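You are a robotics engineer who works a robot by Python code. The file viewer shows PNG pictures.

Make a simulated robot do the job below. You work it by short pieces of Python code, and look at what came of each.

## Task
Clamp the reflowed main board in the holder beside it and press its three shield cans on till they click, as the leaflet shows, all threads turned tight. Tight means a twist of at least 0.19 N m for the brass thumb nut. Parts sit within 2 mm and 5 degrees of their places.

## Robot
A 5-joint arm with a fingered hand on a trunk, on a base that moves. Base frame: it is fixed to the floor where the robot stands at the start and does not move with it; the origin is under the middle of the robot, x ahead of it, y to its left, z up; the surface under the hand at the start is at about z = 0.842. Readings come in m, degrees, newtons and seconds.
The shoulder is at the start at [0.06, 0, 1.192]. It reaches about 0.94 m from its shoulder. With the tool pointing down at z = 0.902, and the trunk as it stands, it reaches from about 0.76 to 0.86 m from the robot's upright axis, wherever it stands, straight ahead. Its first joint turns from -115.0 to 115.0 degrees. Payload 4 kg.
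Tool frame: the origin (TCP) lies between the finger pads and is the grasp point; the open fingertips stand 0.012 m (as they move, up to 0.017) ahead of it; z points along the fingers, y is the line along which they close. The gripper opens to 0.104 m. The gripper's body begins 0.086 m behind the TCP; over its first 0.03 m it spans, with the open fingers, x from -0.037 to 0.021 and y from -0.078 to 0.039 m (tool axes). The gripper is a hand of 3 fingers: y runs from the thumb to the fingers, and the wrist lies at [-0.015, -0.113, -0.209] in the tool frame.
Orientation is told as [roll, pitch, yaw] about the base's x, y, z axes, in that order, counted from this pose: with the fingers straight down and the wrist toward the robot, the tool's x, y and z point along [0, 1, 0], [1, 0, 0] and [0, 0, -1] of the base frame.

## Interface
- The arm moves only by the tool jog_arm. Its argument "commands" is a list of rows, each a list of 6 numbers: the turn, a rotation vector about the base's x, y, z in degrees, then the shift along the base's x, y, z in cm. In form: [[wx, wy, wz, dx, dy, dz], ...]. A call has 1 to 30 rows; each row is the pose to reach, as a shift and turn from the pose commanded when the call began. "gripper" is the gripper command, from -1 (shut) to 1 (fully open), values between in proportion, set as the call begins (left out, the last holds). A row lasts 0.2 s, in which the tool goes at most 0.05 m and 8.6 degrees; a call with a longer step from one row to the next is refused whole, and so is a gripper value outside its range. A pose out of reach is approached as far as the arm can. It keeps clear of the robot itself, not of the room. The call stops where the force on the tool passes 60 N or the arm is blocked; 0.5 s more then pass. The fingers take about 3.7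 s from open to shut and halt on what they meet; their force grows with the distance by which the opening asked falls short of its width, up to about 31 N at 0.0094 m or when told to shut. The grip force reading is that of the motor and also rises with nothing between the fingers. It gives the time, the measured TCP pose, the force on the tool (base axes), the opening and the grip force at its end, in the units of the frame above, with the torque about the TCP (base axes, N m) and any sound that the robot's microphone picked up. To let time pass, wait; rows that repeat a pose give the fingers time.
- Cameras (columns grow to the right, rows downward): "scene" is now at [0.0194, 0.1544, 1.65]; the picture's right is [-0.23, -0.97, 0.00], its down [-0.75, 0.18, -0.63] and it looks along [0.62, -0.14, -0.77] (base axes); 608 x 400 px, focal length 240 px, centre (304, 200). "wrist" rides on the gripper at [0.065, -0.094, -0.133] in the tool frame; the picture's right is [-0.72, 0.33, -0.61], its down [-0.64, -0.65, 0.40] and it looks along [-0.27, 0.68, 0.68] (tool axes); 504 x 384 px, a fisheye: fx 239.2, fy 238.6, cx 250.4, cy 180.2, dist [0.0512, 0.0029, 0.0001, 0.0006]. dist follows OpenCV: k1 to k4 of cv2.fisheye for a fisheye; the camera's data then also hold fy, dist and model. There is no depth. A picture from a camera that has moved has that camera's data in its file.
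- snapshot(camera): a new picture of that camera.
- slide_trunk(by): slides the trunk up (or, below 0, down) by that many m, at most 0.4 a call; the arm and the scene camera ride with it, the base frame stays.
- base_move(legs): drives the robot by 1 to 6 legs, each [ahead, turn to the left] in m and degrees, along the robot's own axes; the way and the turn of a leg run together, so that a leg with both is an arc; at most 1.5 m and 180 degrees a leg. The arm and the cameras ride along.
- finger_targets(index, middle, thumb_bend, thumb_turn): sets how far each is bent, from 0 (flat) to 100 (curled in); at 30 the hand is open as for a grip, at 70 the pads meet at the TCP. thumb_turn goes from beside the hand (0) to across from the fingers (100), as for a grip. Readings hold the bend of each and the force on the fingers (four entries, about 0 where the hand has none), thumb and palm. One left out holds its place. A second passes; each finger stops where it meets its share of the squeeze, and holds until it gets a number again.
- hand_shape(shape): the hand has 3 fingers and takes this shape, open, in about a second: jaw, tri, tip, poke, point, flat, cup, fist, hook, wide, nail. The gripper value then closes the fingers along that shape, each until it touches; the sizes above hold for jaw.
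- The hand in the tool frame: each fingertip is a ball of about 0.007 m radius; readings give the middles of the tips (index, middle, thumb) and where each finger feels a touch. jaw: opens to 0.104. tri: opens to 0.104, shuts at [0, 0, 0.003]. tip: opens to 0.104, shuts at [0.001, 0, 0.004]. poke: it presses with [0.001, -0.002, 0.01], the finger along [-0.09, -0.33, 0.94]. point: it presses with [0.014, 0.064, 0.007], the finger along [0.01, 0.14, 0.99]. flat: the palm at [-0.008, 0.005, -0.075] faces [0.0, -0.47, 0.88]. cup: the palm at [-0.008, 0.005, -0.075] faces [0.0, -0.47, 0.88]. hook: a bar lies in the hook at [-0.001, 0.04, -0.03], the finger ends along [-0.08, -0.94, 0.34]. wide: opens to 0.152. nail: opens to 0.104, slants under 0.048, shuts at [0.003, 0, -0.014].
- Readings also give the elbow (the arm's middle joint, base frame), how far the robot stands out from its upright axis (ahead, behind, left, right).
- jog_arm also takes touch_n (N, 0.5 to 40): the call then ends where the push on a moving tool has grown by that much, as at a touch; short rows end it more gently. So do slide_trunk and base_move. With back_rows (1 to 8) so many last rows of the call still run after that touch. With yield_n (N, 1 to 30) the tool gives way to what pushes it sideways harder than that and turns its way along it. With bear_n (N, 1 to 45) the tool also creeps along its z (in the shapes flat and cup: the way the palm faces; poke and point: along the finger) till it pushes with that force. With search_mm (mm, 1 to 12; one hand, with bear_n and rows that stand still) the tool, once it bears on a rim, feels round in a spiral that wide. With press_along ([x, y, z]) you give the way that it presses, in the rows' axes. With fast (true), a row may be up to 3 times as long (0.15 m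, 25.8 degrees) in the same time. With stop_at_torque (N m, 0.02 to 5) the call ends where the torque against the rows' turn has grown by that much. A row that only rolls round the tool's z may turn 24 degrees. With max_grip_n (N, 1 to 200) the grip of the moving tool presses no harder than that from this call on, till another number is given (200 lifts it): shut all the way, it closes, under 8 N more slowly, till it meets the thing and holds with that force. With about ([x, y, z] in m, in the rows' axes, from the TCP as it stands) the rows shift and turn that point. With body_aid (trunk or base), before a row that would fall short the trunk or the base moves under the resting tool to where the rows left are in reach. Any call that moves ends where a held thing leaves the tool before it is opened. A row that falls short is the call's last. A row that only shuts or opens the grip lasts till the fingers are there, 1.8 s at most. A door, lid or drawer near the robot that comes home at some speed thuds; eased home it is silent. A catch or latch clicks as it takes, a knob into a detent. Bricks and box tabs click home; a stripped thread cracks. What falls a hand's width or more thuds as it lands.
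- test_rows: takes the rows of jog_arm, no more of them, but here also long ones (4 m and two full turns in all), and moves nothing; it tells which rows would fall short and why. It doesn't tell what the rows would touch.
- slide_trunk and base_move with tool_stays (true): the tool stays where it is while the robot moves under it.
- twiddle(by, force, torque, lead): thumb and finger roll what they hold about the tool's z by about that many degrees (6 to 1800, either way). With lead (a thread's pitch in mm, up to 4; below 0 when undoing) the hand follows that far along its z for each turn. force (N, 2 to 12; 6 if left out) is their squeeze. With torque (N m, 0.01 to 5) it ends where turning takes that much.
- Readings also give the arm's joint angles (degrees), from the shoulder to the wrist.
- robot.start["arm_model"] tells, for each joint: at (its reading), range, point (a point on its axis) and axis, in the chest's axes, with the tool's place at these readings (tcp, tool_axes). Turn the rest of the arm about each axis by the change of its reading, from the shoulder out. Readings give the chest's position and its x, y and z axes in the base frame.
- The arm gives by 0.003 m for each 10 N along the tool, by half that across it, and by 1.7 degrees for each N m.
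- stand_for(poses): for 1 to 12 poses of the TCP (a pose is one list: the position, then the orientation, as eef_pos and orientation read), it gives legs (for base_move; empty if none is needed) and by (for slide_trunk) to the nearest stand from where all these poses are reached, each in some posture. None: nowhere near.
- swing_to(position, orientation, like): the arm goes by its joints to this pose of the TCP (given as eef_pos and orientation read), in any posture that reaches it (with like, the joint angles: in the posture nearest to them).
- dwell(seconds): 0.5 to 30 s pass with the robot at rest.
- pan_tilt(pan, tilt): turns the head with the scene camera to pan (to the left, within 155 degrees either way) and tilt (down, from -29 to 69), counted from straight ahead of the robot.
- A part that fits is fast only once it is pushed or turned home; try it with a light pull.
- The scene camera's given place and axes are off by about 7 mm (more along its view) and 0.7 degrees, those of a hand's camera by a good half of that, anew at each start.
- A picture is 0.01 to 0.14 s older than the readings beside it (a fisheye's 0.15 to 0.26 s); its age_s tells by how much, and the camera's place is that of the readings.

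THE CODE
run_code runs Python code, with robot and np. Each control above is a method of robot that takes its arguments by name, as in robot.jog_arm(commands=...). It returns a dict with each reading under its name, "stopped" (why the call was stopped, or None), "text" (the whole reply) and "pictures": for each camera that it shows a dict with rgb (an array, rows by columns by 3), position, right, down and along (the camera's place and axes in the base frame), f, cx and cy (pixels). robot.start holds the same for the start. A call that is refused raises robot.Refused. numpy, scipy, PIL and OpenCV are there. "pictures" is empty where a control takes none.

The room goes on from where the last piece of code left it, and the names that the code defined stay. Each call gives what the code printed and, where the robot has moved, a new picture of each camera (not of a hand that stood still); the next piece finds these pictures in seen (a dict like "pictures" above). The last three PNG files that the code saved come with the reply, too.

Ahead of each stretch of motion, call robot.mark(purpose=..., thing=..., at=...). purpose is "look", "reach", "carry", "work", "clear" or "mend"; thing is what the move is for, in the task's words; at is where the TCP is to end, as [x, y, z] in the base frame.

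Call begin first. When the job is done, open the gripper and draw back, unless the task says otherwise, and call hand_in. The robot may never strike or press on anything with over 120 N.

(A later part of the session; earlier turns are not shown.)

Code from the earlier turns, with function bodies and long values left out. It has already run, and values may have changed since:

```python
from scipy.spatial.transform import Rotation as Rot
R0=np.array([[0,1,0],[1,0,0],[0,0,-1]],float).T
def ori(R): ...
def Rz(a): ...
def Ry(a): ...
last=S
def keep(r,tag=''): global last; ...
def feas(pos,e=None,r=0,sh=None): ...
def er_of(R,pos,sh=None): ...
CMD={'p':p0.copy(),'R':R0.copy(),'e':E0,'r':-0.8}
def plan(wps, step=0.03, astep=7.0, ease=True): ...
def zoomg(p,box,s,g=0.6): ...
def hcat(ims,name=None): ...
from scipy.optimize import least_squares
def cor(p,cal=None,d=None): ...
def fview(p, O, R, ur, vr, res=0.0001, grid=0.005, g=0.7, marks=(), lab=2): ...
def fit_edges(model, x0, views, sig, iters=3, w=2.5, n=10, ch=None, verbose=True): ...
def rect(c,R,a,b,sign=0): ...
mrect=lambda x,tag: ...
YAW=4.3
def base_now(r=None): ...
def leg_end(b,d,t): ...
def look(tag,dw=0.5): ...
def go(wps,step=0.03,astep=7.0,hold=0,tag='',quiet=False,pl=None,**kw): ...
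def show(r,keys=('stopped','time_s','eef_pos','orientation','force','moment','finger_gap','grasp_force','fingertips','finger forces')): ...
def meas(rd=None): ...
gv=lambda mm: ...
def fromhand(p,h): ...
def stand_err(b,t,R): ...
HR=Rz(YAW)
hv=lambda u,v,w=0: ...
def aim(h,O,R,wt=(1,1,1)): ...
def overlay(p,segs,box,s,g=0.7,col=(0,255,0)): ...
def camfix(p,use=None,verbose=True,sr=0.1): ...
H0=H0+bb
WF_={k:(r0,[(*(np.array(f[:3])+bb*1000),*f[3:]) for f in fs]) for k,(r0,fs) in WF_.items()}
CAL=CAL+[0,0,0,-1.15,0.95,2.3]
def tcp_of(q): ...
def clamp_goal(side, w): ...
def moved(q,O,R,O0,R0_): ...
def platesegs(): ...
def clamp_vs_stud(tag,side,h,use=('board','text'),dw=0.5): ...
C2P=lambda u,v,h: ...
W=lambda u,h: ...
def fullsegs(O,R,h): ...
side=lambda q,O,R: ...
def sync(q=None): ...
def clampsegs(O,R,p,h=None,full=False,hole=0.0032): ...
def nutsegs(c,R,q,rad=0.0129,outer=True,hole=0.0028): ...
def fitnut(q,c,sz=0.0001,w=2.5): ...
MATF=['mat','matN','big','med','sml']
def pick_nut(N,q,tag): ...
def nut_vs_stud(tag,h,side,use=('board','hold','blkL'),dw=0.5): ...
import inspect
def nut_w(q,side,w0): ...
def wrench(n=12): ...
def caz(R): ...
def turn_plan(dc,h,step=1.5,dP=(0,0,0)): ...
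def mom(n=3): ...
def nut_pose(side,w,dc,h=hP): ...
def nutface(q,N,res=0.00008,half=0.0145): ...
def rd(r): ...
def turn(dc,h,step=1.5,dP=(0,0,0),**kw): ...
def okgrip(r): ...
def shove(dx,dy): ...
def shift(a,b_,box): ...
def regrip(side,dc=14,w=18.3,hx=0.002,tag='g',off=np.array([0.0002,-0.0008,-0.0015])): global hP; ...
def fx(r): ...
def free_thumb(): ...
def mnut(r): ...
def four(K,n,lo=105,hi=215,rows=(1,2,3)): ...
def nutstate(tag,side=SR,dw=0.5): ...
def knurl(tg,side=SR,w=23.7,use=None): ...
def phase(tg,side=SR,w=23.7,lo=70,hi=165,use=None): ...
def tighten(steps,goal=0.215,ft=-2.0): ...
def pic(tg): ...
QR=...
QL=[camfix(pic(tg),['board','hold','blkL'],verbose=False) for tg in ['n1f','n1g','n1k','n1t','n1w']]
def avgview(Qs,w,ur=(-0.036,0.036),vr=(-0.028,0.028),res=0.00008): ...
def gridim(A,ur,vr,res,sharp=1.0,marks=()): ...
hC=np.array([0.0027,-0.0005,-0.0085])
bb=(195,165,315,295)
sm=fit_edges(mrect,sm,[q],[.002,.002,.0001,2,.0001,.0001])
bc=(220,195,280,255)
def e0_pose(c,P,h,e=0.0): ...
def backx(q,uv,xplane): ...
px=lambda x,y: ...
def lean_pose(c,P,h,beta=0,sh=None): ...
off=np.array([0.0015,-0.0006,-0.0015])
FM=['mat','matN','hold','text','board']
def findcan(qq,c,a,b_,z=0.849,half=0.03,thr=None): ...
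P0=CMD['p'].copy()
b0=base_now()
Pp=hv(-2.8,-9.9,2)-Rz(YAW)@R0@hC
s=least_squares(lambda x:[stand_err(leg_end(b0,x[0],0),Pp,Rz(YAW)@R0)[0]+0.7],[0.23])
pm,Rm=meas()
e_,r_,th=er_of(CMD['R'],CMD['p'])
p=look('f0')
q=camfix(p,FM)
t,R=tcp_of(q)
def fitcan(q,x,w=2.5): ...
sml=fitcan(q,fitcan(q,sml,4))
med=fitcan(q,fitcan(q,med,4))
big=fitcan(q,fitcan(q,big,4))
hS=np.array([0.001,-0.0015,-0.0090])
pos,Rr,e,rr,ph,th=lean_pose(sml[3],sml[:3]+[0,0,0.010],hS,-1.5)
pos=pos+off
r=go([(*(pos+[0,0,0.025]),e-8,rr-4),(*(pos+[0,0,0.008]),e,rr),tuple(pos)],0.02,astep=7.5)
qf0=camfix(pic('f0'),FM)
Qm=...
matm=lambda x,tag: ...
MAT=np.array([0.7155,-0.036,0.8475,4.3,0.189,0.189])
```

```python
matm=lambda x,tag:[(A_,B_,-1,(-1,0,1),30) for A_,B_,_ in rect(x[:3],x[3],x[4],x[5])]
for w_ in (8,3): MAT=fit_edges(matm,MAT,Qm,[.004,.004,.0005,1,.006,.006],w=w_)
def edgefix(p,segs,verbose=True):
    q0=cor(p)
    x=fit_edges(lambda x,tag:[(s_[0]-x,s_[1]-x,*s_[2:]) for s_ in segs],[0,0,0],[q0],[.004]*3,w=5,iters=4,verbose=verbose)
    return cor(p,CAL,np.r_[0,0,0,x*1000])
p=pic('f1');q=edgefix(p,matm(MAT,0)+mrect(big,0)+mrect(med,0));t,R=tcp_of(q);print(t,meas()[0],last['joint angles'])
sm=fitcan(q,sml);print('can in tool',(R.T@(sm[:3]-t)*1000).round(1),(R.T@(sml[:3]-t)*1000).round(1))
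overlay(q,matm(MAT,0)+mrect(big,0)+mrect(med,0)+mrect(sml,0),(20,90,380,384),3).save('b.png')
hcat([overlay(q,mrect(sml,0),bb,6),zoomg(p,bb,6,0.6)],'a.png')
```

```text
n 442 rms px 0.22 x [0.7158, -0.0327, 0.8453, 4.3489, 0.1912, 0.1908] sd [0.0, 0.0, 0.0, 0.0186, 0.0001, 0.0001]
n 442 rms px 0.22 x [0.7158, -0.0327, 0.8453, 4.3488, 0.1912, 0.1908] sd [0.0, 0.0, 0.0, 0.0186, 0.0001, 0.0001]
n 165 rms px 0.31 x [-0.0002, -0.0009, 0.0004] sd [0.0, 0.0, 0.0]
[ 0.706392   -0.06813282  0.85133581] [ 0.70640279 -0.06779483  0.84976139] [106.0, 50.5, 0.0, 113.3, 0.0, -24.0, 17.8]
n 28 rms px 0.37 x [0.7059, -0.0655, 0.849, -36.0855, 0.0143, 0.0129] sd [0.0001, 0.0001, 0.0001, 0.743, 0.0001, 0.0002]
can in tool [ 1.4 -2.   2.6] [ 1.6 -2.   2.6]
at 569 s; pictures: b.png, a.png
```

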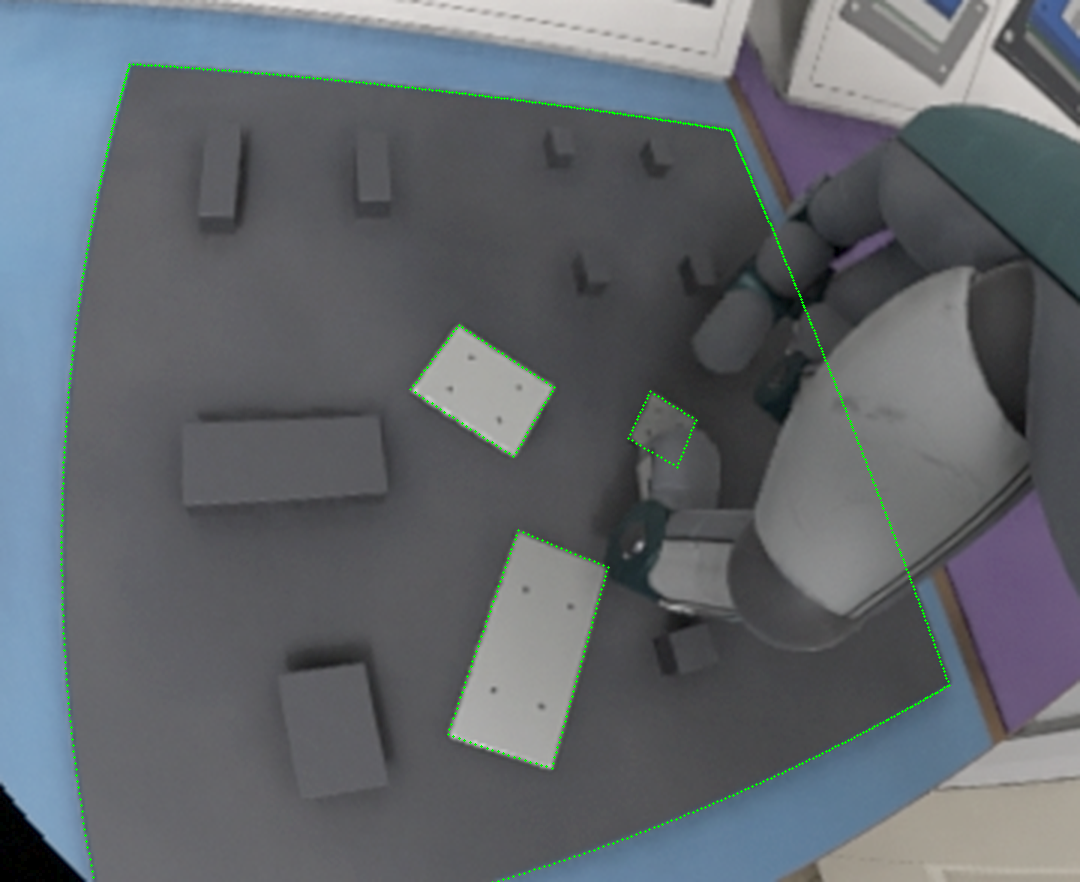

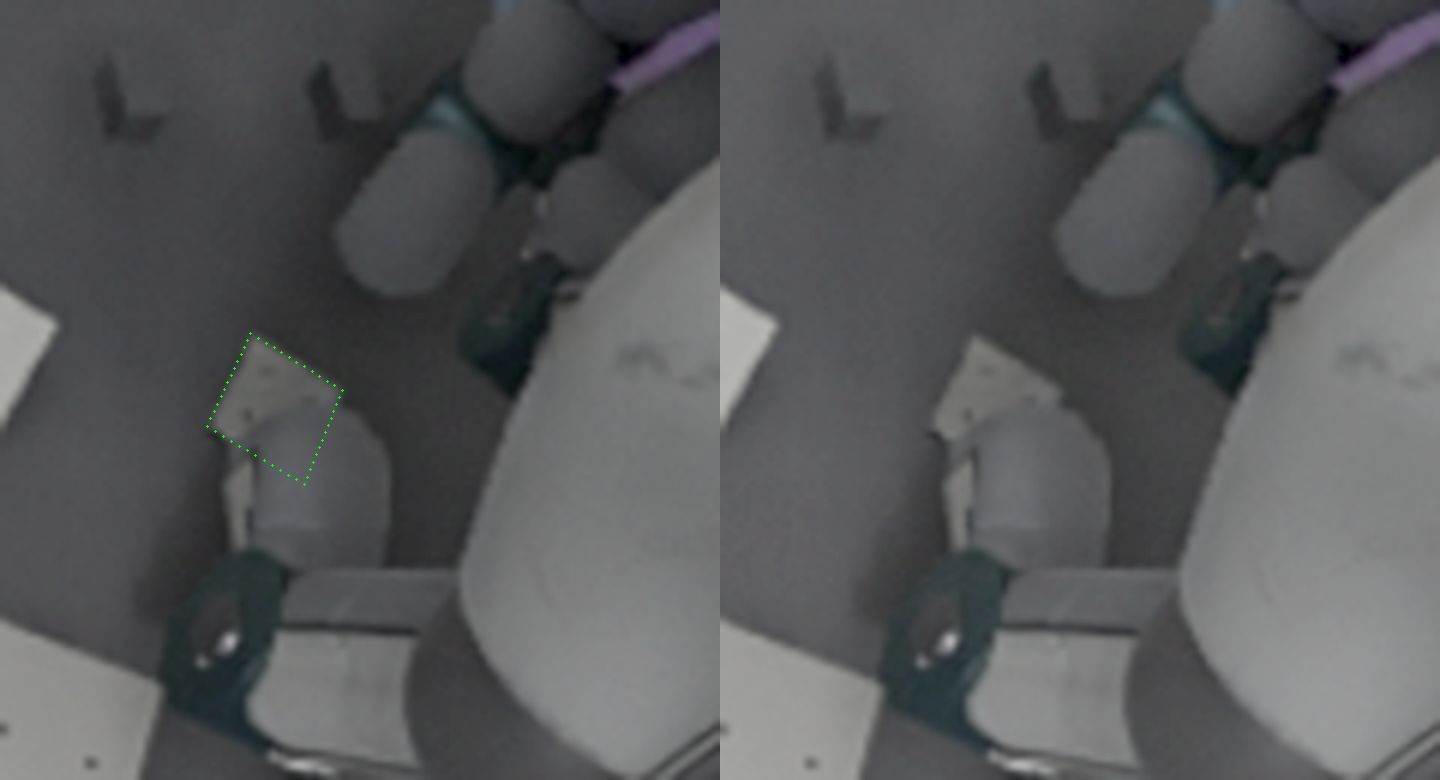

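```python
def two(p1,s1,p2,s2):
    pl=plan([tuple(p1)],s1);C_=dict(CMD);CMD.update(p=pl[-1][0].copy(),R=pl[-1][1],e=pl[-1][2],r=pl[-1][3]);pl+=plan([tuple(p2)],s2);CMD.update(C_);return pl
def nail_pick(T,de=0):
    r=go(None,pl=two((*(T+[0,0,0.003]),CMD['e']+de,CMD['r']),0.003,T-[0,0,0.004],0.0007),touch_n=2.2,quiet=True)
    r=go([tuple(CMD['p'])],hold=1,bear_n=3,quiet=True);print('on mat',r['finger forces'],r.get('touch'))
    if r['finger forces'][4]>0.4 and r['finger forces'][0]>0.4:
        r=go([tuple(CMD['p'])],hold=3,gripper=-1,max_grip_n=5,bear_n=3);return True
    return False
hS=np.array([0.001,-0.0018,-0.0090])
T=CMD['p']+(sm[:3]-R@hS-t)
ok=nail_pick(T,0.8)
SEG=matm(MAT,0)+mrect(big,0)+mrect(med,0)
p=look('f2');q=edgefix(p,SEG);t,R=tcp_of(q);show(last);print('old can in tool',(R.T@(sm[:3]-t)*1000).round(1))
hcat([overlay(q,mrect(sm,0),bb,6),zoomg(p,bb,6,0.6)],'a.png')
```

```text
on mat [0.0, 0.0, 0.1, 0.1, 2.9, 0.0] [None, None, [-0.0014, -0.0195, -0.0081]]
n 158 rms px 0.43 x [0.001, 0.0006, -0.0007] sd [0.0, 0.0, 0.0001]
stopped None | time_s 572.1 | eef_pos [0.7085, -0.0649, 0.8398] | orientation [11.4, -2.3, -35.2] | force [0.5, 1.4, 3.5] | moment [0.05, 0.09, 0.0] | finger_gap 0.0194 | grasp_force 0.0 | fingertips [[0.0025, 0.0171, -0.0125], [-0.0088, -0.0039, -0.0474], [0.0028, -0.017, -0.0148]] | finger forces [0.0, 0.0, 0.1, 0.0, 3.3, 0.1]
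  extra: {'mean force': [-0.14, 1.12, 3.16], 'touch': [None, None, [-0.0023, -0.0203, -0.0082]]}
old can in tool [ 0.9 -1.4 -8.6]
at 572 s; pictures: scene, wrist, a.png
```

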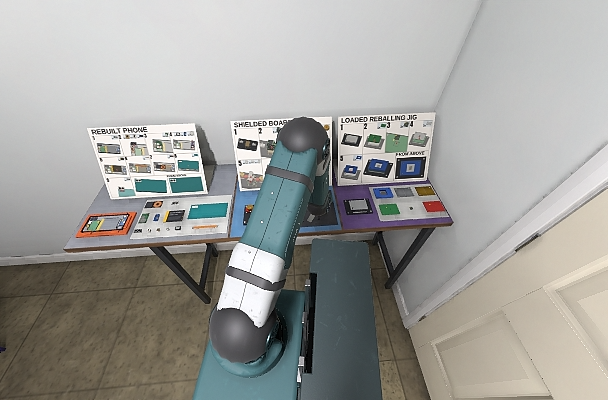

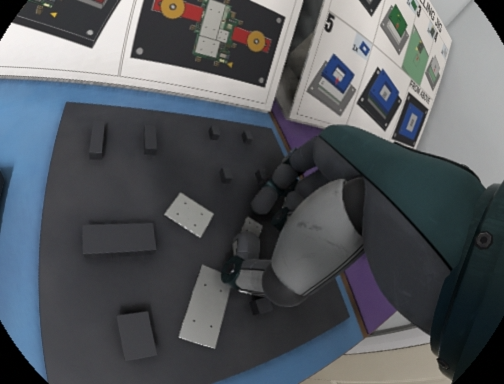

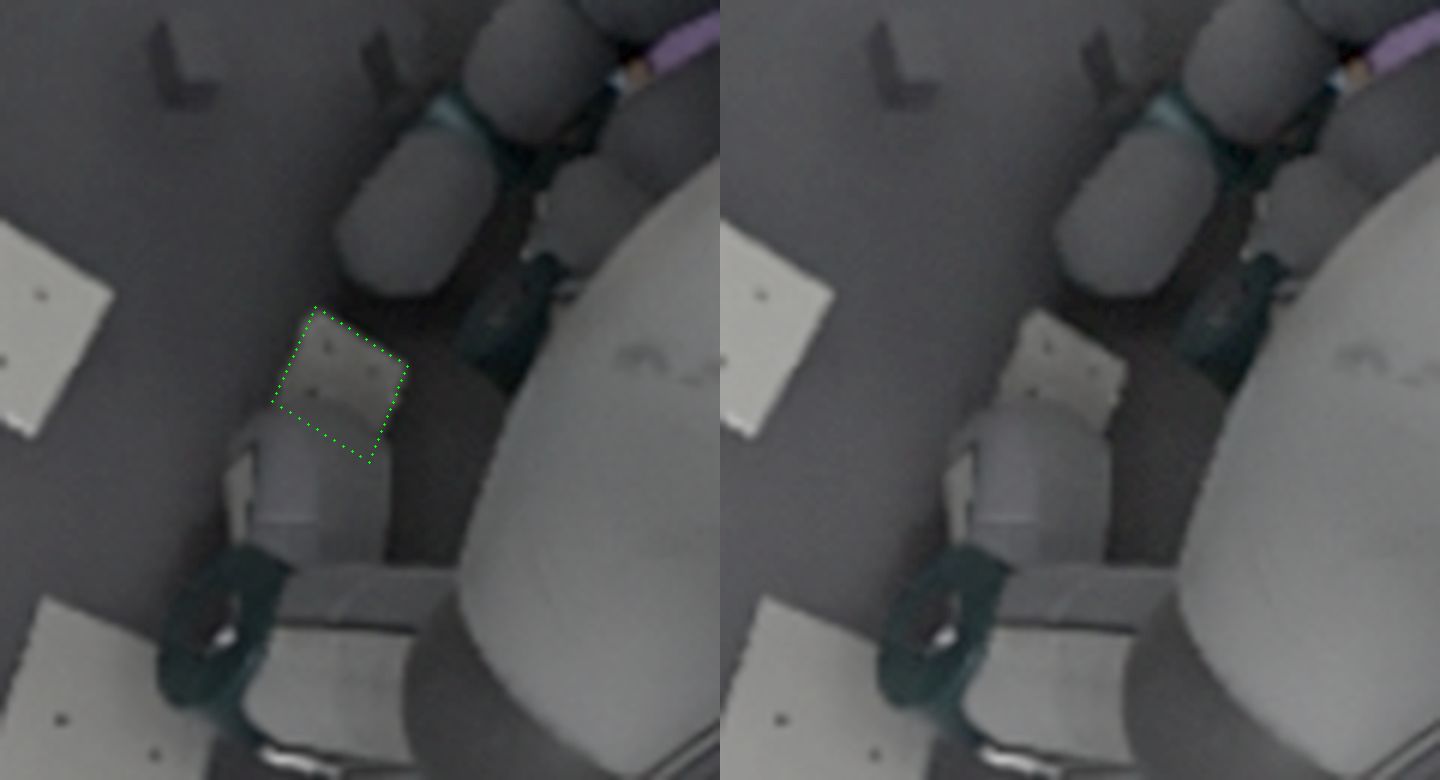

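```python
r=go([(*CMD['p'],CMD['e']-1.2,CMD['r'])],hold=1,bear_n=3,quiet=True);print(r['finger forces'])
r=go([tuple(CMD['p'])],hold=3,gripper=-1,max_grip_n=5,bear_n=3)
p=look('f3');q=edgefix(p,SEG);t,R=tcp_of(q);show(last);print('old can in tool',(R.T@(sm[:3]-t)*1000).round(1))
hcat([overlay(q,mrect(sm,0),bb,6),zoomg(p,bb,6,0.6)],'a.png')
```

```text
[0.0, 0.1, 0.1, 0.0, 2.9, 0.1]
stopped None | time_s 574.7 | eef_pos [0.7081, -0.0637, 0.8381] | orientation [11.4, -1.1, -35.1] | force [-0.4, -0.5, 3.4] | moment [0.02, 0.04, 0.02] | finger_gap 0.0095 | grasp_force 5.0 | fingertips [[0.0029, 0.011, -0.0131], [-0.0091, -0.0038, -0.057], [0.0029, -0.014, -0.0149]] | finger forces [6.3, 0.0, 0.0, 0.0, 7.9, 0.0]
  extra: {'mean force': [-0.61, -0.01, 3.51], 'touch': [[-0.0006, 0.0064, -0.0078], None, [-0.0008, -0.0091, -0.008]]}
  cmd [ 0.7109 -0.0645  0.8387] [ 11.33  -1.11 -35.09] meas [ 0.7083 -0.0646  0.8387]
n 163 rms px 0.36 x [0.0013, 0.0003, 0.0019] sd [0.0, 0.0, 0.0]
stopped None | time_s 575.2 | eef_pos [0.7081, -0.0637, 0.8381] | orientation [11.4, -1.1, -35.1] | force [-0.5, 0.3, 2.5] | moment [0.02, 0.03, 0.01] | finger_gap 0.0095 | grasp_force 4.9 | fingertips [[0.0029, 0.011, -0.0131], [-0.0091, -0.0038, -0.057], [0.0029, -0.014, -0.0149]] | finger forces [6.4, 0.1, 0.1, 0.0, 7.9, 0.1]
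  extra: {'mean force': [-0.35, -0.14, 3.64], 'touch': [[-0.0008, 0.0059, -0.0079], None, [-0.0007, -0.0094, -0.0081]]}
old can in tool [ 0.5 -2.  -9.2]
at 575 s; pictures: scene, wrist, a.png
```

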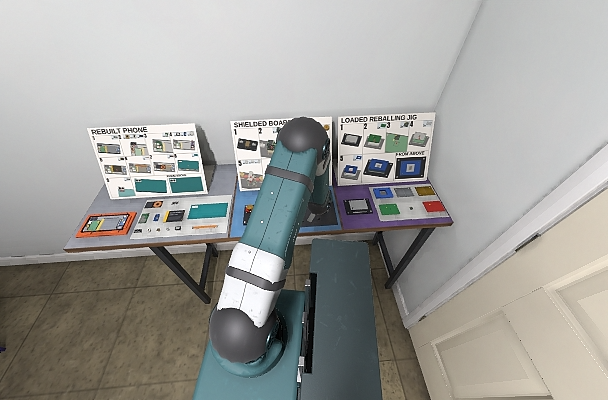

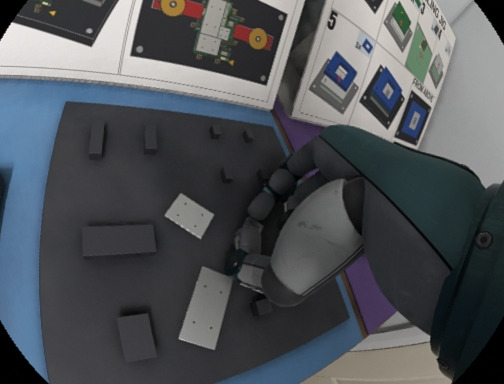

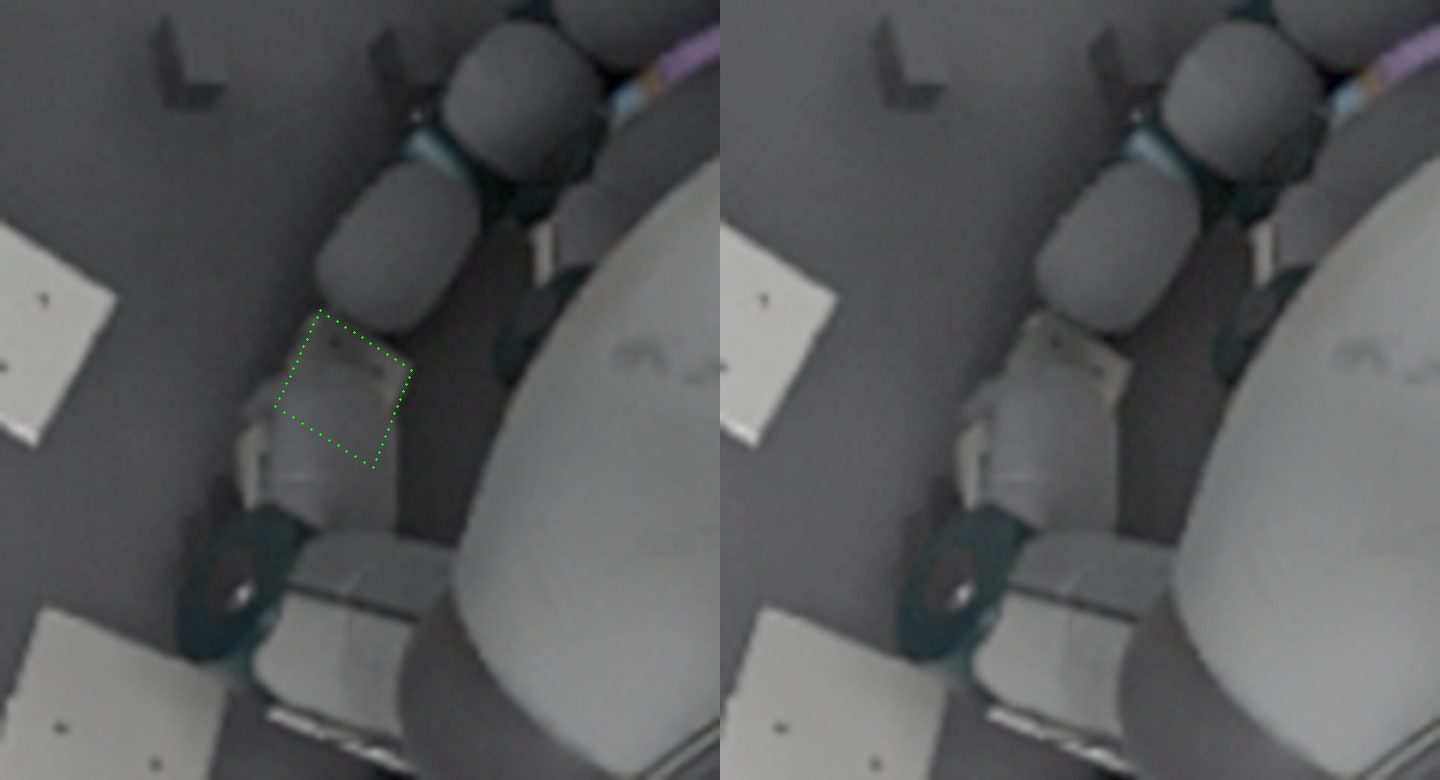

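```python
def upright(de=0.7,hpv=np.array([-0.0005,-0.0015,-0.0075]),ph=0.3):
    P=CMD['p']+CMD['R']@hpv;e=CMD['e'];beta=ori(CMD['R'])[1]-de
    c_=caz(feas(CMD['p']))-ph/0.7
    for k in range(3):
        o=lean_pose(c_,P,hpv,beta);c_+=(o[4]-ph)/0.7
    return go([(*o[0],o[2],o[3])],astep=4,bear_n=1.5)
robot.mark(purpose='carry',thing='small shield can',at=[float(x) for x in hv(-2.8,-9.9,-6)])
r=upright()
p=look('f4');q=edgefix(p,SEG);t,R=tcp_of(q);print(ori(R))
x_=np.r_[t+R@np.array([0.0008,-0.0018,-0.009]),caz(R),sml[4:]];x_[2]=0.849;print((R.T@(x_[:3]-t)*1000).round(1))
hcat([overlay(q,mrect(x_,0),bc,12,0.5),zoomg(p,bc,12,0.5)],'a.png')
```

```text
stopped None | time_s 576.7 | eef_pos [0.7084, -0.0658, 0.8398] | orientation [0.3, -1.8, -20.5] | force [0.9, 0.8, 3.0] | moment [0.0, 0.01, 0.0] | finger_gap 0.0095 | grasp_force 5.4 | fingertips [[0.0035, 0.0109, -0.0141], [-0.0083, -0.0037, -0.0567], [0.0029, -0.014, -0.0149]] | finger forces [7.3, 0.0, 0.1, 0.0, 6.0, 0.0]
  extra: {'touch': [[0.0016, 0.0064, -0.008], None, [-0.0001, -0.0089, -0.0082]]}
  cmd [ 0.7102 -0.0653  0.8393] [  0.3   -1.81 -20.28] meas [ 0.7078 -0.0659  0.8393]
n 174 rms px 0.48 x [0.0002, -0.0001, 0.0005] sd [0.0, 0.0, 0.0]
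[  0.29247099  -1.81533564 -20.41922126]
[ 0.8 -1.8 -8.7]
at 577 s; pictures: scene, wrist, a.png
```

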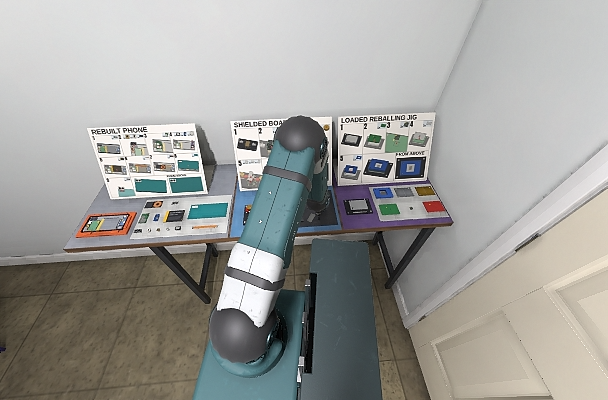

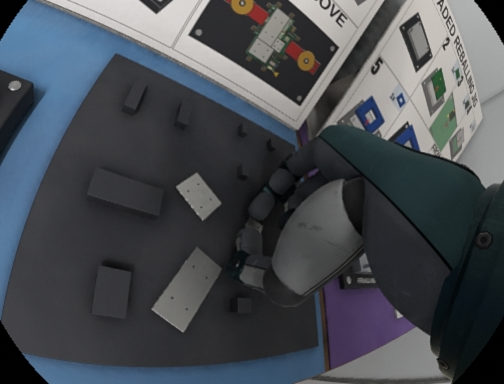

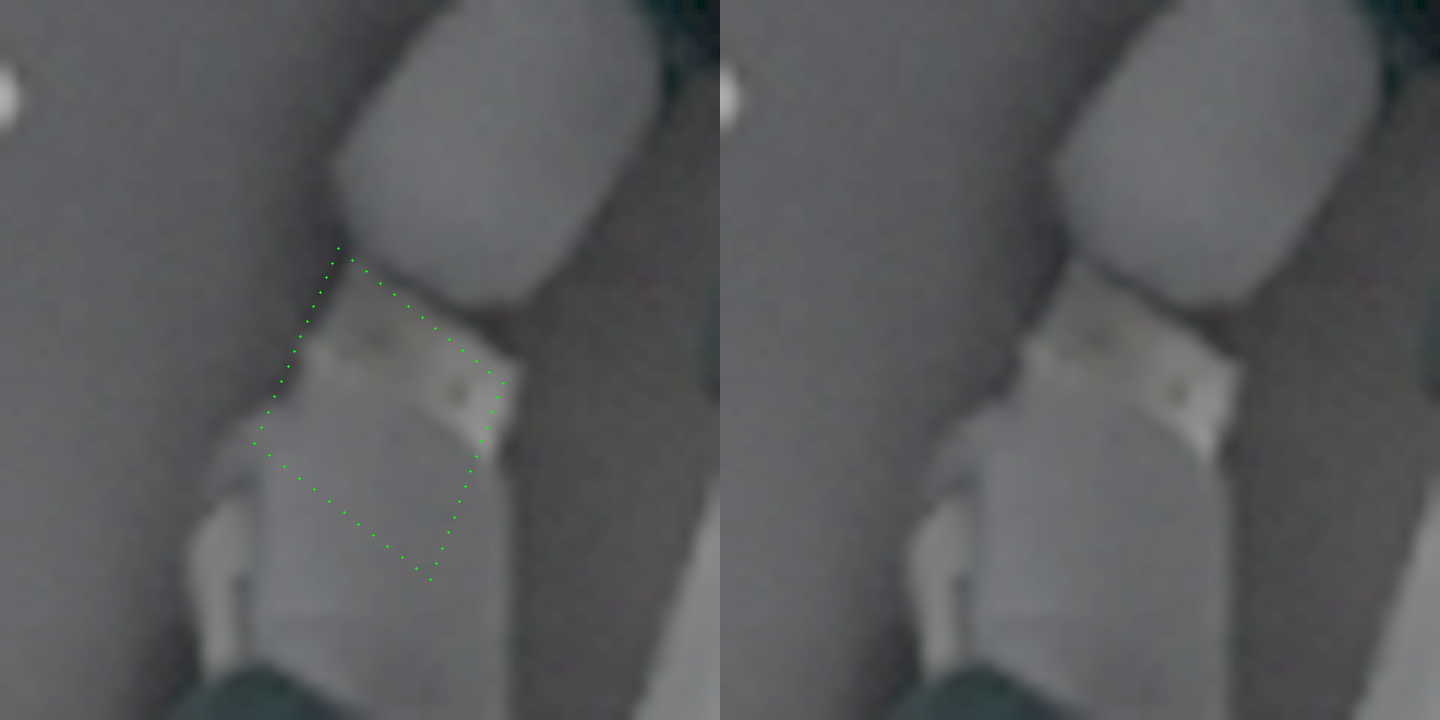

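```python
def repinch(g):
    P0=CMD['p'].copy()
    r=go([tuple(P0)],gripper=gv(g),quiet=True)
    if r['stopped']: CMD['p']=P0.copy()
    r=go([tuple(CMD['p'])],hold=1,bear_n=3,quiet=True);print('on mat',r['finger_gap'],r['finger forces'],r.get('touch'));return r
r=repinch(15)
p=look('f5',0);q=edgefix(p,SEG);t,R=tcp_of(q)
sm=fitcan(q,fitcan(q,x_,4));print('can in tool',(R.T@(sm[:3]-t)*1000).round(1),caz(R));imA=overlay(q,mrect(sm,0),bc,12,0.5)
h_=R.T@(sm[:3]-t)
if -0.0096<h_[2]<-0.0085 and abs(h_[0]-0.001)<0.003:
    r=go([tuple(CMD['p'])],hold=2,gripper=-1,max_grip_n=5,bear_n=3)
    p=look('f6');q=edgefix(p,SEG);t,R=tcp_of(q);show(last)
hcat([imA,overlay(q,mrect(sm,0),bc,12,0.5)],'a.png')
```

```text
on mat 0.0162 [0.2, 0.0, 0.0, 0.0, 2.1, 0.0] [None, None, [0.0018, -0.017, -0.0074]]
n 175 rms px 0.47 x [0.0001, -0.0001, 0.0004] sd [0.0, 0.0, 0.0]
n 28 rms px 0.17 x [0.7063, -0.0658, 0.849, -17.7088, 0.0143, 0.0133] sd [0.0001, 0.0001, 0.0, 0.8009, 0.0001, 0.0001]
n 28 rms px 0.17 x [0.7063, -0.0658, 0.849, -17.5467, 0.0143, 0.0133] sd [0.0001, 0.0001, 0.0, 0.8011, 0.0001, 0.0001]
can in tool [ 0.2 -1.3 -9. ] -20.457716950949873
stopped None | time_s 580.2 | eef_pos [0.7082, -0.0658, 0.8403] | orientation [0.3, -1.7, -20.4] | force [-0.4, -0.6, 2.9] | moment [-0.02, 0.03, -0.03] | finger_gap 0.0082 | grasp_force 5.0 | fingertips [[0.0043, 0.0096, -0.013], [-0.0083, -0.0039, -0.0552], [0.0029, -0.0143, -0.0156]] | finger forces [7.8, 0.0, 0.0, 0.1, 7.1, 0.1]
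  extra: {'mean force': [-0.41, -0.69, 2.89], 'touch': [[0.0004, 0.0051, -0.0061], None, [-0.0009, -0.0088, -0.0074]]}
  cmd [ 0.7102 -0.0653  0.8399] [  0.3   -1.81 -20.27] meas [ 0.7078 -0.066   0.8399]
n 173 rms px 0.46 x [0.0001, -0.0001, 0.0005] sd [0.0, 0.0, 0.0]
stopped None | time_s 580.8 | eef_pos [0.7082, -0.0658, 0.8403] | orientation [0.3, -1.8, -20.4] | force [0.2, -1.0, 2.7] | moment [0.01, 0.02, 0.02] | finger_gap 0.0082 | grasp_force 5.4 | fingertips [[0.0043, 0.0096, -0.013], [-0.0079, -0.0022, -0.0567], [0.0029, -0.0143, -0.0156]] | finger forces [7.8, 0.1, 0.0, 0.0, 7.2, 0.0]
  extra: {'mean force': [-0.51, -0.38, 2.56], 'touch': [[-0.0004, 0.0048, -0.0073], None, [-0.0006, -0.0091, -0.006]]}
at 581 s; pictures: scene, wrist, a.png
```

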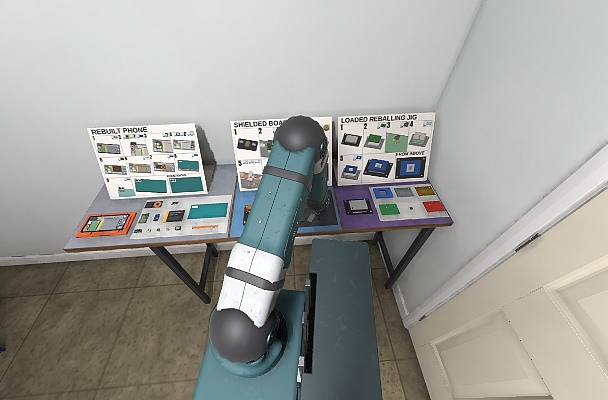

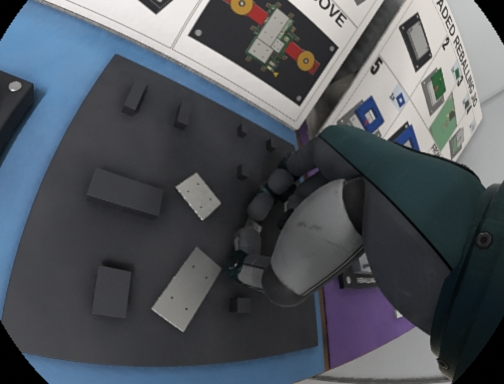

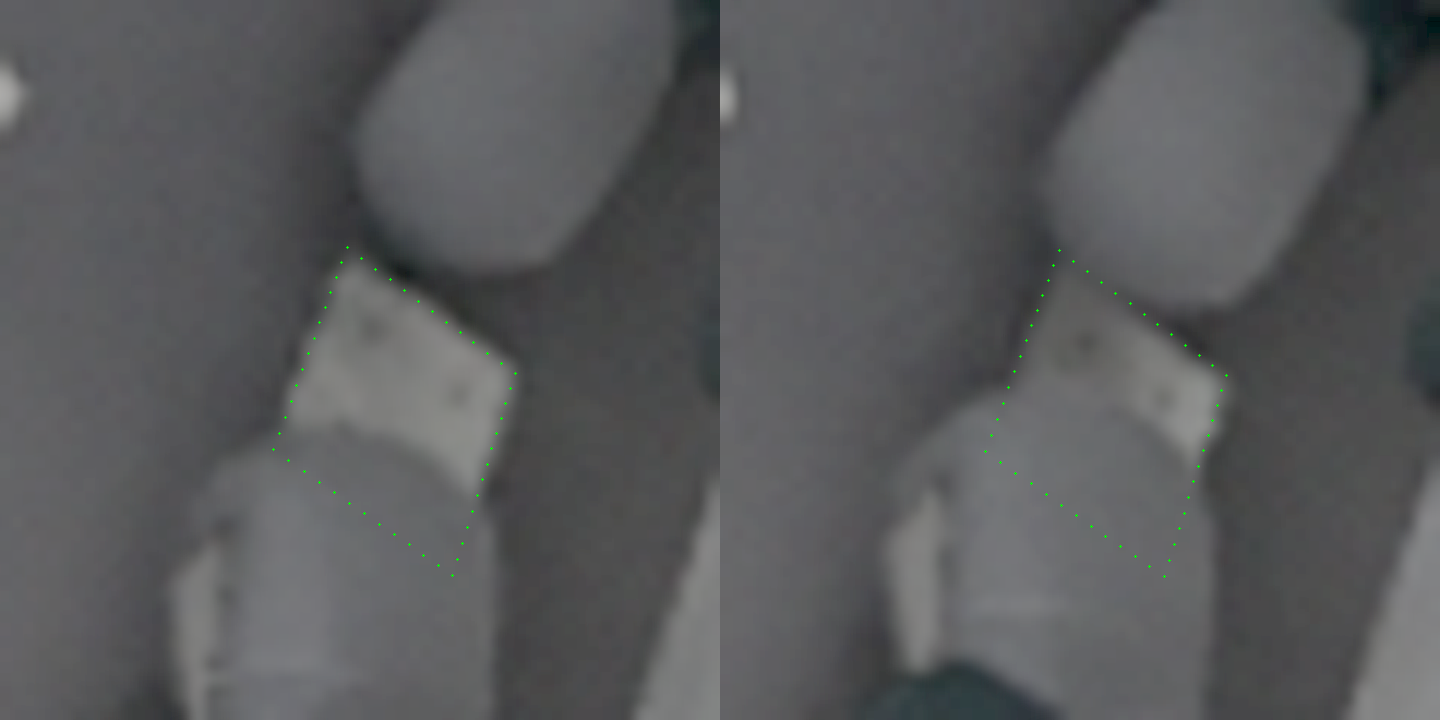

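```python
def avgpic(p,n=10):
    A=[p['rgb'].astype(np.float32)]+[robot.snapshot(camera='wrist')['pictures']['wrist']['rgb'].astype(np.float32) for i in range(n)]
    p=dict(p);p['noise']=float(np.std(A[1]-A[2]));p['rgb']=np.clip(np.mean(A,0)+0.5,0,255).astype(np.uint8);p['f32']=np.mean(A,0);return p
pa=avgpic(pic('f6'));print(pa['noise']);qa=edgefix(pa,SEG);t,R=tcp_of(qa)
def part(A_,B_,a0,a1,sg=1,n=10): return (A_+(B_-A_)*a0,A_+(B_-A_)*a1,sg,None,n)
def smlsegs(x,tag=0):
    s_=rect(x[:3],x[3],x[4],x[5]);return [part(*s_[0][:2],0.1,0.95,1,14),part(*s_[1][:2],0.05,0.45),part(*s_[3][:2],0.5,0.9)]
sh_=fit_edges(smlsegs,np.r_[sm[:3],caz(R),0.0142,0.0131],[qa],[.001,.001,.00002,4,.00002,.00002],w=2)
hSm=(R.T@(sh_[:3]-t),R.T@Rz(sh_[3]));print((hSm[0]*1000).round(2),sh_[3]-caz(R))
def canview(q,O,Rc,a,b_,res=0.00004,g=0.5,m=0.004):
    poly=[(a/2,b_/2),(a/2,-b_/2),(-a/2,-b_/2),(-a/2,b_/2),(a/2,b_/2)]
    mk=[(poly,(0,255,0))]+[([(su*a/4-.0002,sv*b_/4),(su*a/4+.0002,sv*b_/4)],(255,0,0)) for su in(1,-1) for sv in (1,-1)]
    return fview(q,O,Rc,(-a/2-m,a/2+m),(-b_/2-m,b_/2+m),res,0,g,mk)
imA=canview(qa,sh_[:3],Rz(sh_[3]),0.0142,0.0131);q5=edgefix(pic('f5'),SEG,False);imB=canview(q5,sm[:3],Rz(sm[3]),0.0142,0.0131)
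# frames on the board
def frm(x,tag=0): return rect(hv(x[0]*1000,x[1]*1000,x[2]*1000),YAW+x[3],x[4],x[5],1)
FR={}
for nm,x0 in (('sml',[-.0028,-.0099,.002,0,.0133,.0122]),('med',[-.0198,.004,.002,0,.019,.025]),('big',[.01135,.00675,.002,0,.04155,.0195])):
    FR[nm]=fit_edges(frm,x0,QR+QL[1:3],[.0005,.0005,.001,0.5,.0005,.0005],w=1.0,iters=1);print(nm,(FR[nm]*[1000,1000,1000,1,1000,1000]).round(2))
hcat([imB,imA],'a.png')
```

```text
3.4524056911468506
n 175 rms px 0.48 x [0.0001, -0.0001, 0.0005] sd [0.0, 0.0, 0.0]
n 34 rms px 0.11 x [0.7057, -0.0657, 0.849, -17.7725, 0.0142, 0.0131] sd [0.0001, 0.0001, 0.0, 1.0842, 0.0, 0.0]
[ 0.01 -1.79 -8.24] 2.688062982411463
n 640 rms px 0.12 x [-0.003, -0.0097, 0.0026, -0.1814, 0.0133, 0.0122] sd [0.0, 0.0, 0.0001, 0.1369, 0.0, 0.0]
sml [-2.96 -9.71  2.63 -0.18 13.34 12.22]
n 639 rms px 0.15 x [-0.0198, 0.0041, 0.0022, 0.3291, 0.0187, 0.0248] sd [0.0, 0.0, 0.0001, 0.0787, 0.0, 0.0]
med [-19.81   4.14   2.18   0.33  18.73  24.83]
n 572 rms px 0.11 x [0.0114, 0.007, 0.0022, -0.0379, 0.0416, 0.0192] sd [0.0001, 0.0, 0.0001, 0.0568, 0.0, 0.0]
big [ 1.139e+01  6.980e+00  2.240e+00 -4.000e-02  4.156e+01  1.919e+01]
at 581 s; pictures: a.png
```

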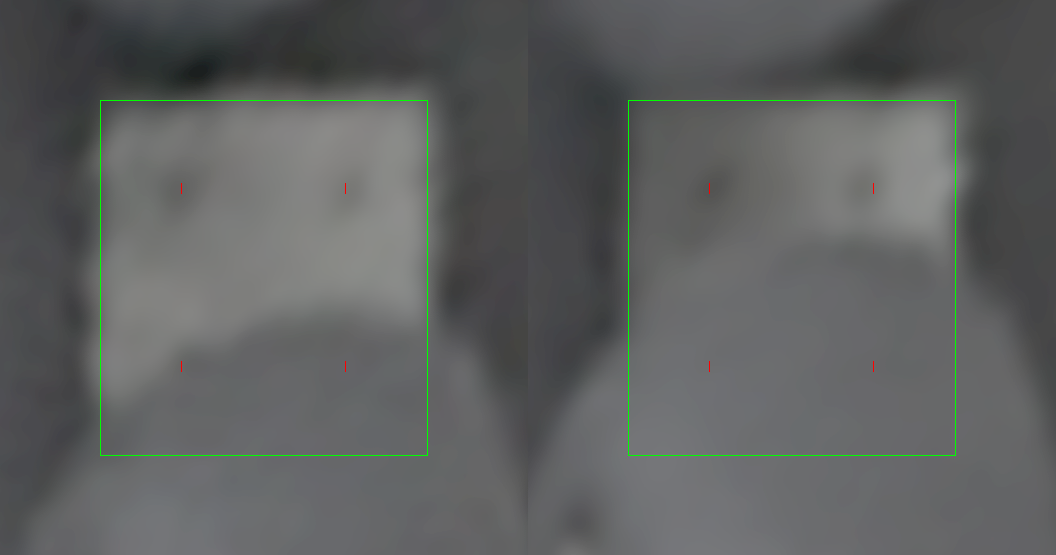

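```python
FC={'sml':(-2.72,-9.75),'med':(-19.83,4.12),'big':(11.39,6.95)}
def aimcan(h,nm,w,du=0,dv=0,tilt=np.eye(3)): return aim(h,hv(FC[nm][0]+du,FC[nm][1]+dv,w),Rz(YAW)@tilt)
tg,e,rr=aimcan(hSm,'sml',10);T=tg+np.array([0.002,-0.0005,-0.0012])
P0=CMD['p'].copy()
robot.mark(purpose='carry',thing='small shield can',at=[float(x) for x in tg-[0,0,0.006]])
pl=plan([tuple(P0+[0,0,0.004]),tuple(P0+[0,0,0.012]),tuple(P0+[0,0.004,0.028]),(P0[0]-0.003,P0[1]+0.04,0.892),(T[0]+0.008,T[1]-0.10,0.902,e,rr),(T[0],T[1]-0.025,0.902),(T[0],T[1]-0.004,0.893),(T[0],T[1],0.880),tuple(T+[0,0,0.005]),tuple(T)],0.03)
r=go(None,pl=pl)
USE=['board','hold','text']
def canstate(tag,h,nm,size,dw=0.5,n=6):
    p=avgpic(look(tag,dw),n);q=camfix(p,USE);t,R=tcp_of(q);O,Rc=fromhand((t,R),h);uvw=HR.T@(O-H0)*1000
    print('can in holder',uvw.round(2),'frame',FC[nm],'rot',np.degrees(Rot.from_matrix(Rz(YAW).T@Rc).as_rotvec()).round(1),'F',last.get('mean force'),last['finger forces'],last.get('touch'))
    hcat([canview(q,O,Rc,*size,res=max(0.00004,size[0]/550)),overlay(q,rect(O,Rc,*size)+rect(hv(*FC[nm],2.25),YAW,*size),bb,6,0.6)],'a.png');return q,O,Rc
q,O,Rc=canstate('g0',hSm,'sml',(0.0142,0.0131))
```

```text
aim [0.6801 0.161  0.8655] 38.78 2.2 err [1.04 0.07 0.77]
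stopped None | time_s 584.1 | eef_pos [0.6793, 0.1613, 0.8626] | orientation [1.3, -2.0, 2.4] | force [0.6, 0.0, 0.7] | moment [-0.01, 0.05, 0.02] | finger_gap 0.0077 | grasp_force 4.5 | fingertips [[0.0043, 0.0096, -0.013], [-0.0079, -0.0022, -0.0567], [0.0029, -0.0143, -0.0156]] | finger forces [5.8, 0.0, 0.0, 0.1, 5.6, 0.0]
  extra: {'touch': [[-0.0011, 0.005, -0.0072], None, [-0.0012, -0.0097, -0.0068]]}
  cmd [0.6821 0.1605 0.8643] [ 1.38 -1.77  2.29] meas [0.6793 0.1612 0.8629]
g0 n 8 rms 0.27 [-0.   -0.05 -0.11 -0.19  0.1  -0.39]
can in holder [ -3.44 -10.01   7.23] frame (-2.72, -9.75) rot [ 1.1 -0.3  0.7] F [-0.15, 0.13, -0.05] [5.9, 0.0, 0.1, 0.0, 5.7, 0.0] [[-0.0017, 0.0056, -0.0061], None, [-0.0011, -0.0092, -0.0071]]
at 585 s; pictures: scene, wrist, a.png
```

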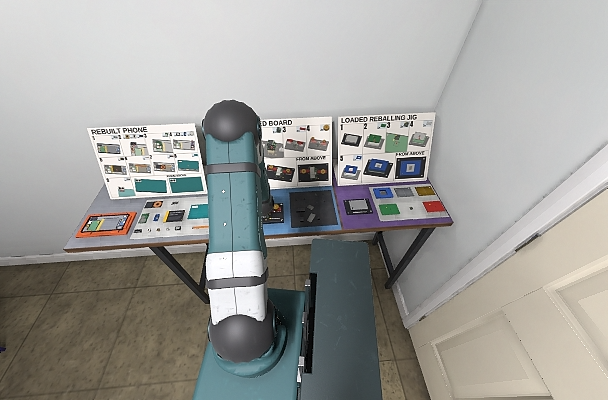

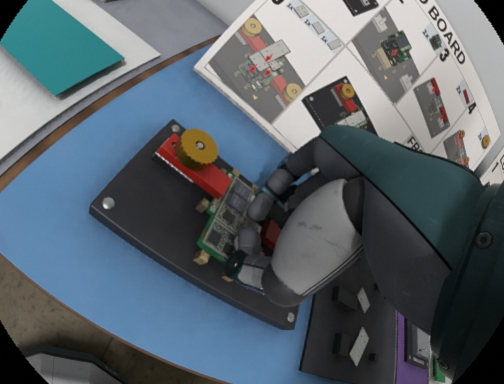

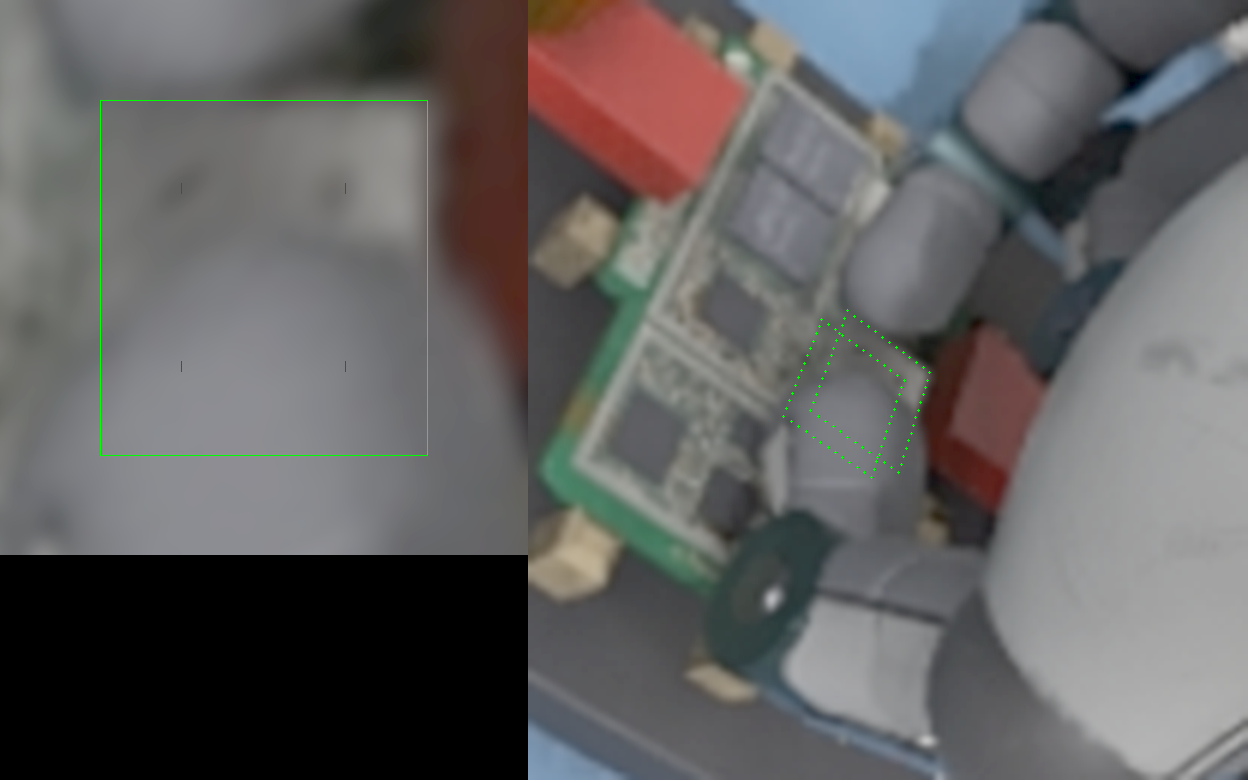

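```python
hSm=(hSm[0]+np.array([0.0001,0,0.0001]),hSm[1])
def toward(q,h,nm):
    O,_=fromhand(tcp_of(q),h);d=hv(*FC[nm],0)-O;d[2]=0;return d
T=CMD['p']+toward(q,hSm,'sml')
r=go(None,pl=two(T-[0,0,0.0005],0.001,T-[0,0,0.0055],0.0005),touch_n=2.0)
q,O,Rc=canstate('g1',hSm,'sml',(0.0142,0.0131))
```

```text
stopped stopped in row 7: the force on the tool changed by as much as was asked; the commanded pose now lies on the row's line, as far along as the tool got | time_s 586.6 | eef_pos [0.6819, 0.1606, 0.8605] | orientation [1.3, -2.0, 2.4] | force [-0.4, 1.6, 1.2] | moment [-0.01, -0.01, -0.03] | finger_gap 0.0079 | grasp_force 4.5 | fingertips [[0.0043, 0.0096, -0.013], [-0.0079, -0.0022, -0.0567], [0.0023, -0.0137, -0.0147]] | finger forces [6.3, 0.1, 0.0, 0.0, 7.6, 0.1]
  extra: {'touch': [[-0.0005, 0.0047, -0.0067], None, [-0.0023, -0.0104, -0.008]]}
  cmd [0.6828 0.1607 0.8605] [ 1.38 -1.77  2.3 ] meas [0.6811 0.1605 0.8605]
g1 n 8 rms 0.28 [ 0.01 -0.07 -0.05  0.73 -0.06 -1.06]
can in holder [ -2.19 -10.35   4.71] frame (-2.72, -9.75) rot [ 1.1 -0.3  0.6] F [-0.27, 1.42, 0.58] [6.2, 0.0, 0.1, 0.0, 7.5, 0.0] [[-0.0003, 0.005, -0.0072], None, [-0.0015, -0.0114, -0.0081]]
at 587 s; pictures: scene, wrist, a.png
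```

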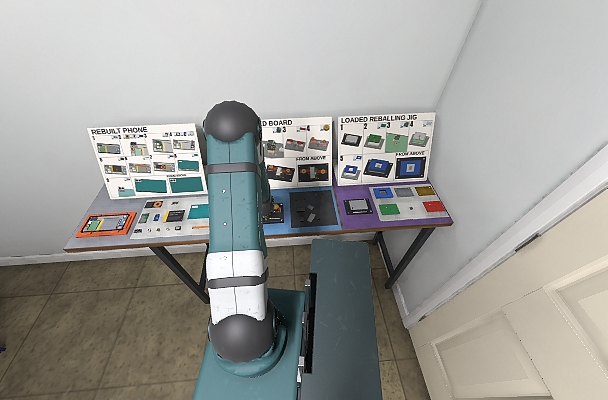

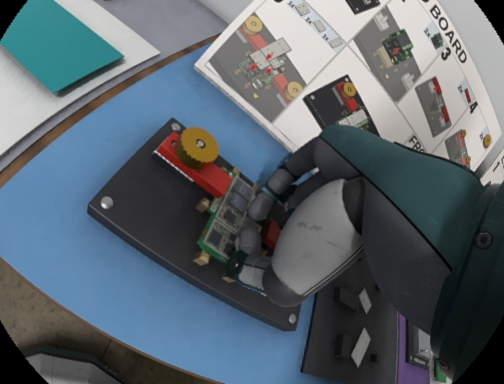

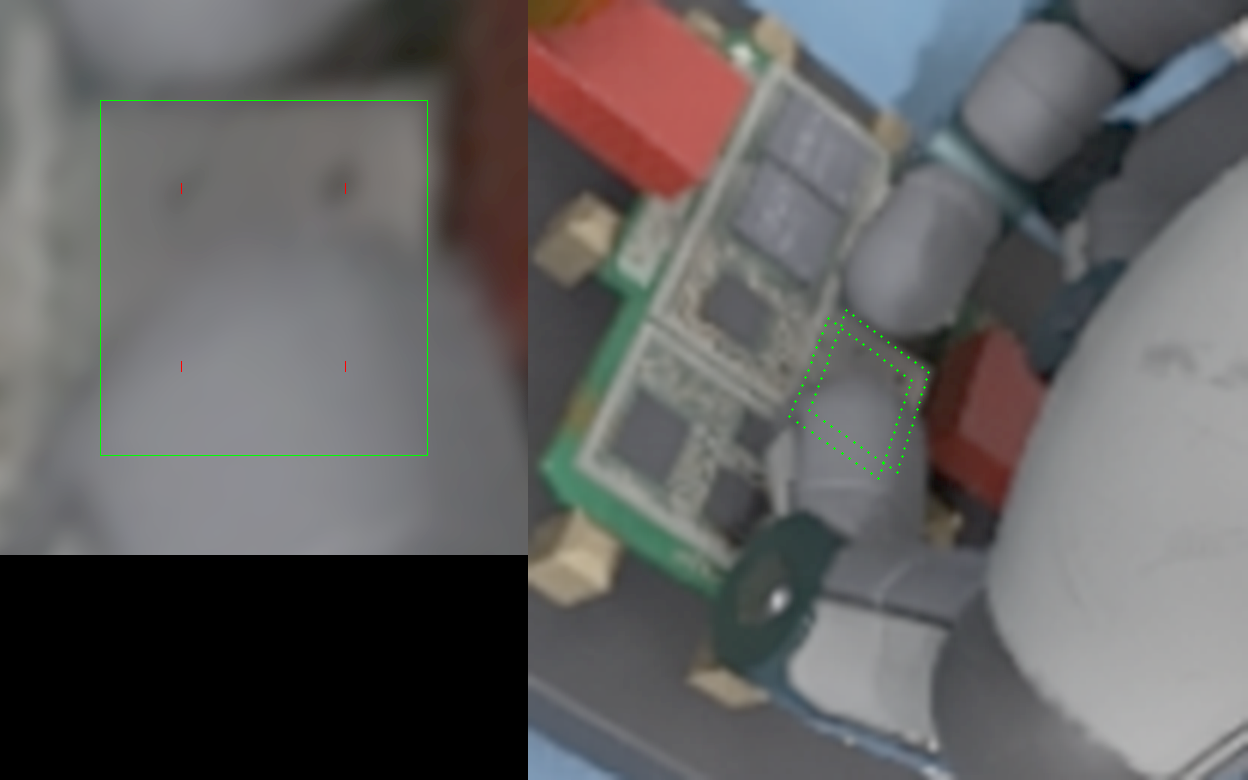

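```python
t,R=tcp_of(q);tg,e,rr=aimcan(hSm,'sml',4.7,0.1,0,Ry(4));T=CMD['p']+(tg-t)
r=go([(*T,e,rr)],astep=2,quiet=True)
q,O,Rc=canstate('g2',hSm,'sml',(0.0142,0.0131))
```

```text
aim [0.6796 0.1609 0.8602] 34.79 2.16 err [1.08 0.08 0.69]
g2 n 8 rms 0.23 [-0.06 -0.04  0.01 -0.64  2.05 -1.  ]
can in holder [-2.95 -9.97  4.83] frame (-2.72, -9.75) rot [1.1 3.8 0.5] F [0.41, 0.39, 0.51] [6.3, 0.1, 0.1, 0.1, 6.1, 0.0] [[-0.0015, 0.0048, -0.0073], None, [-0.0019, -0.0085, -0.0067]]
at 589 s; pictures: scene, wrist, a.png
```

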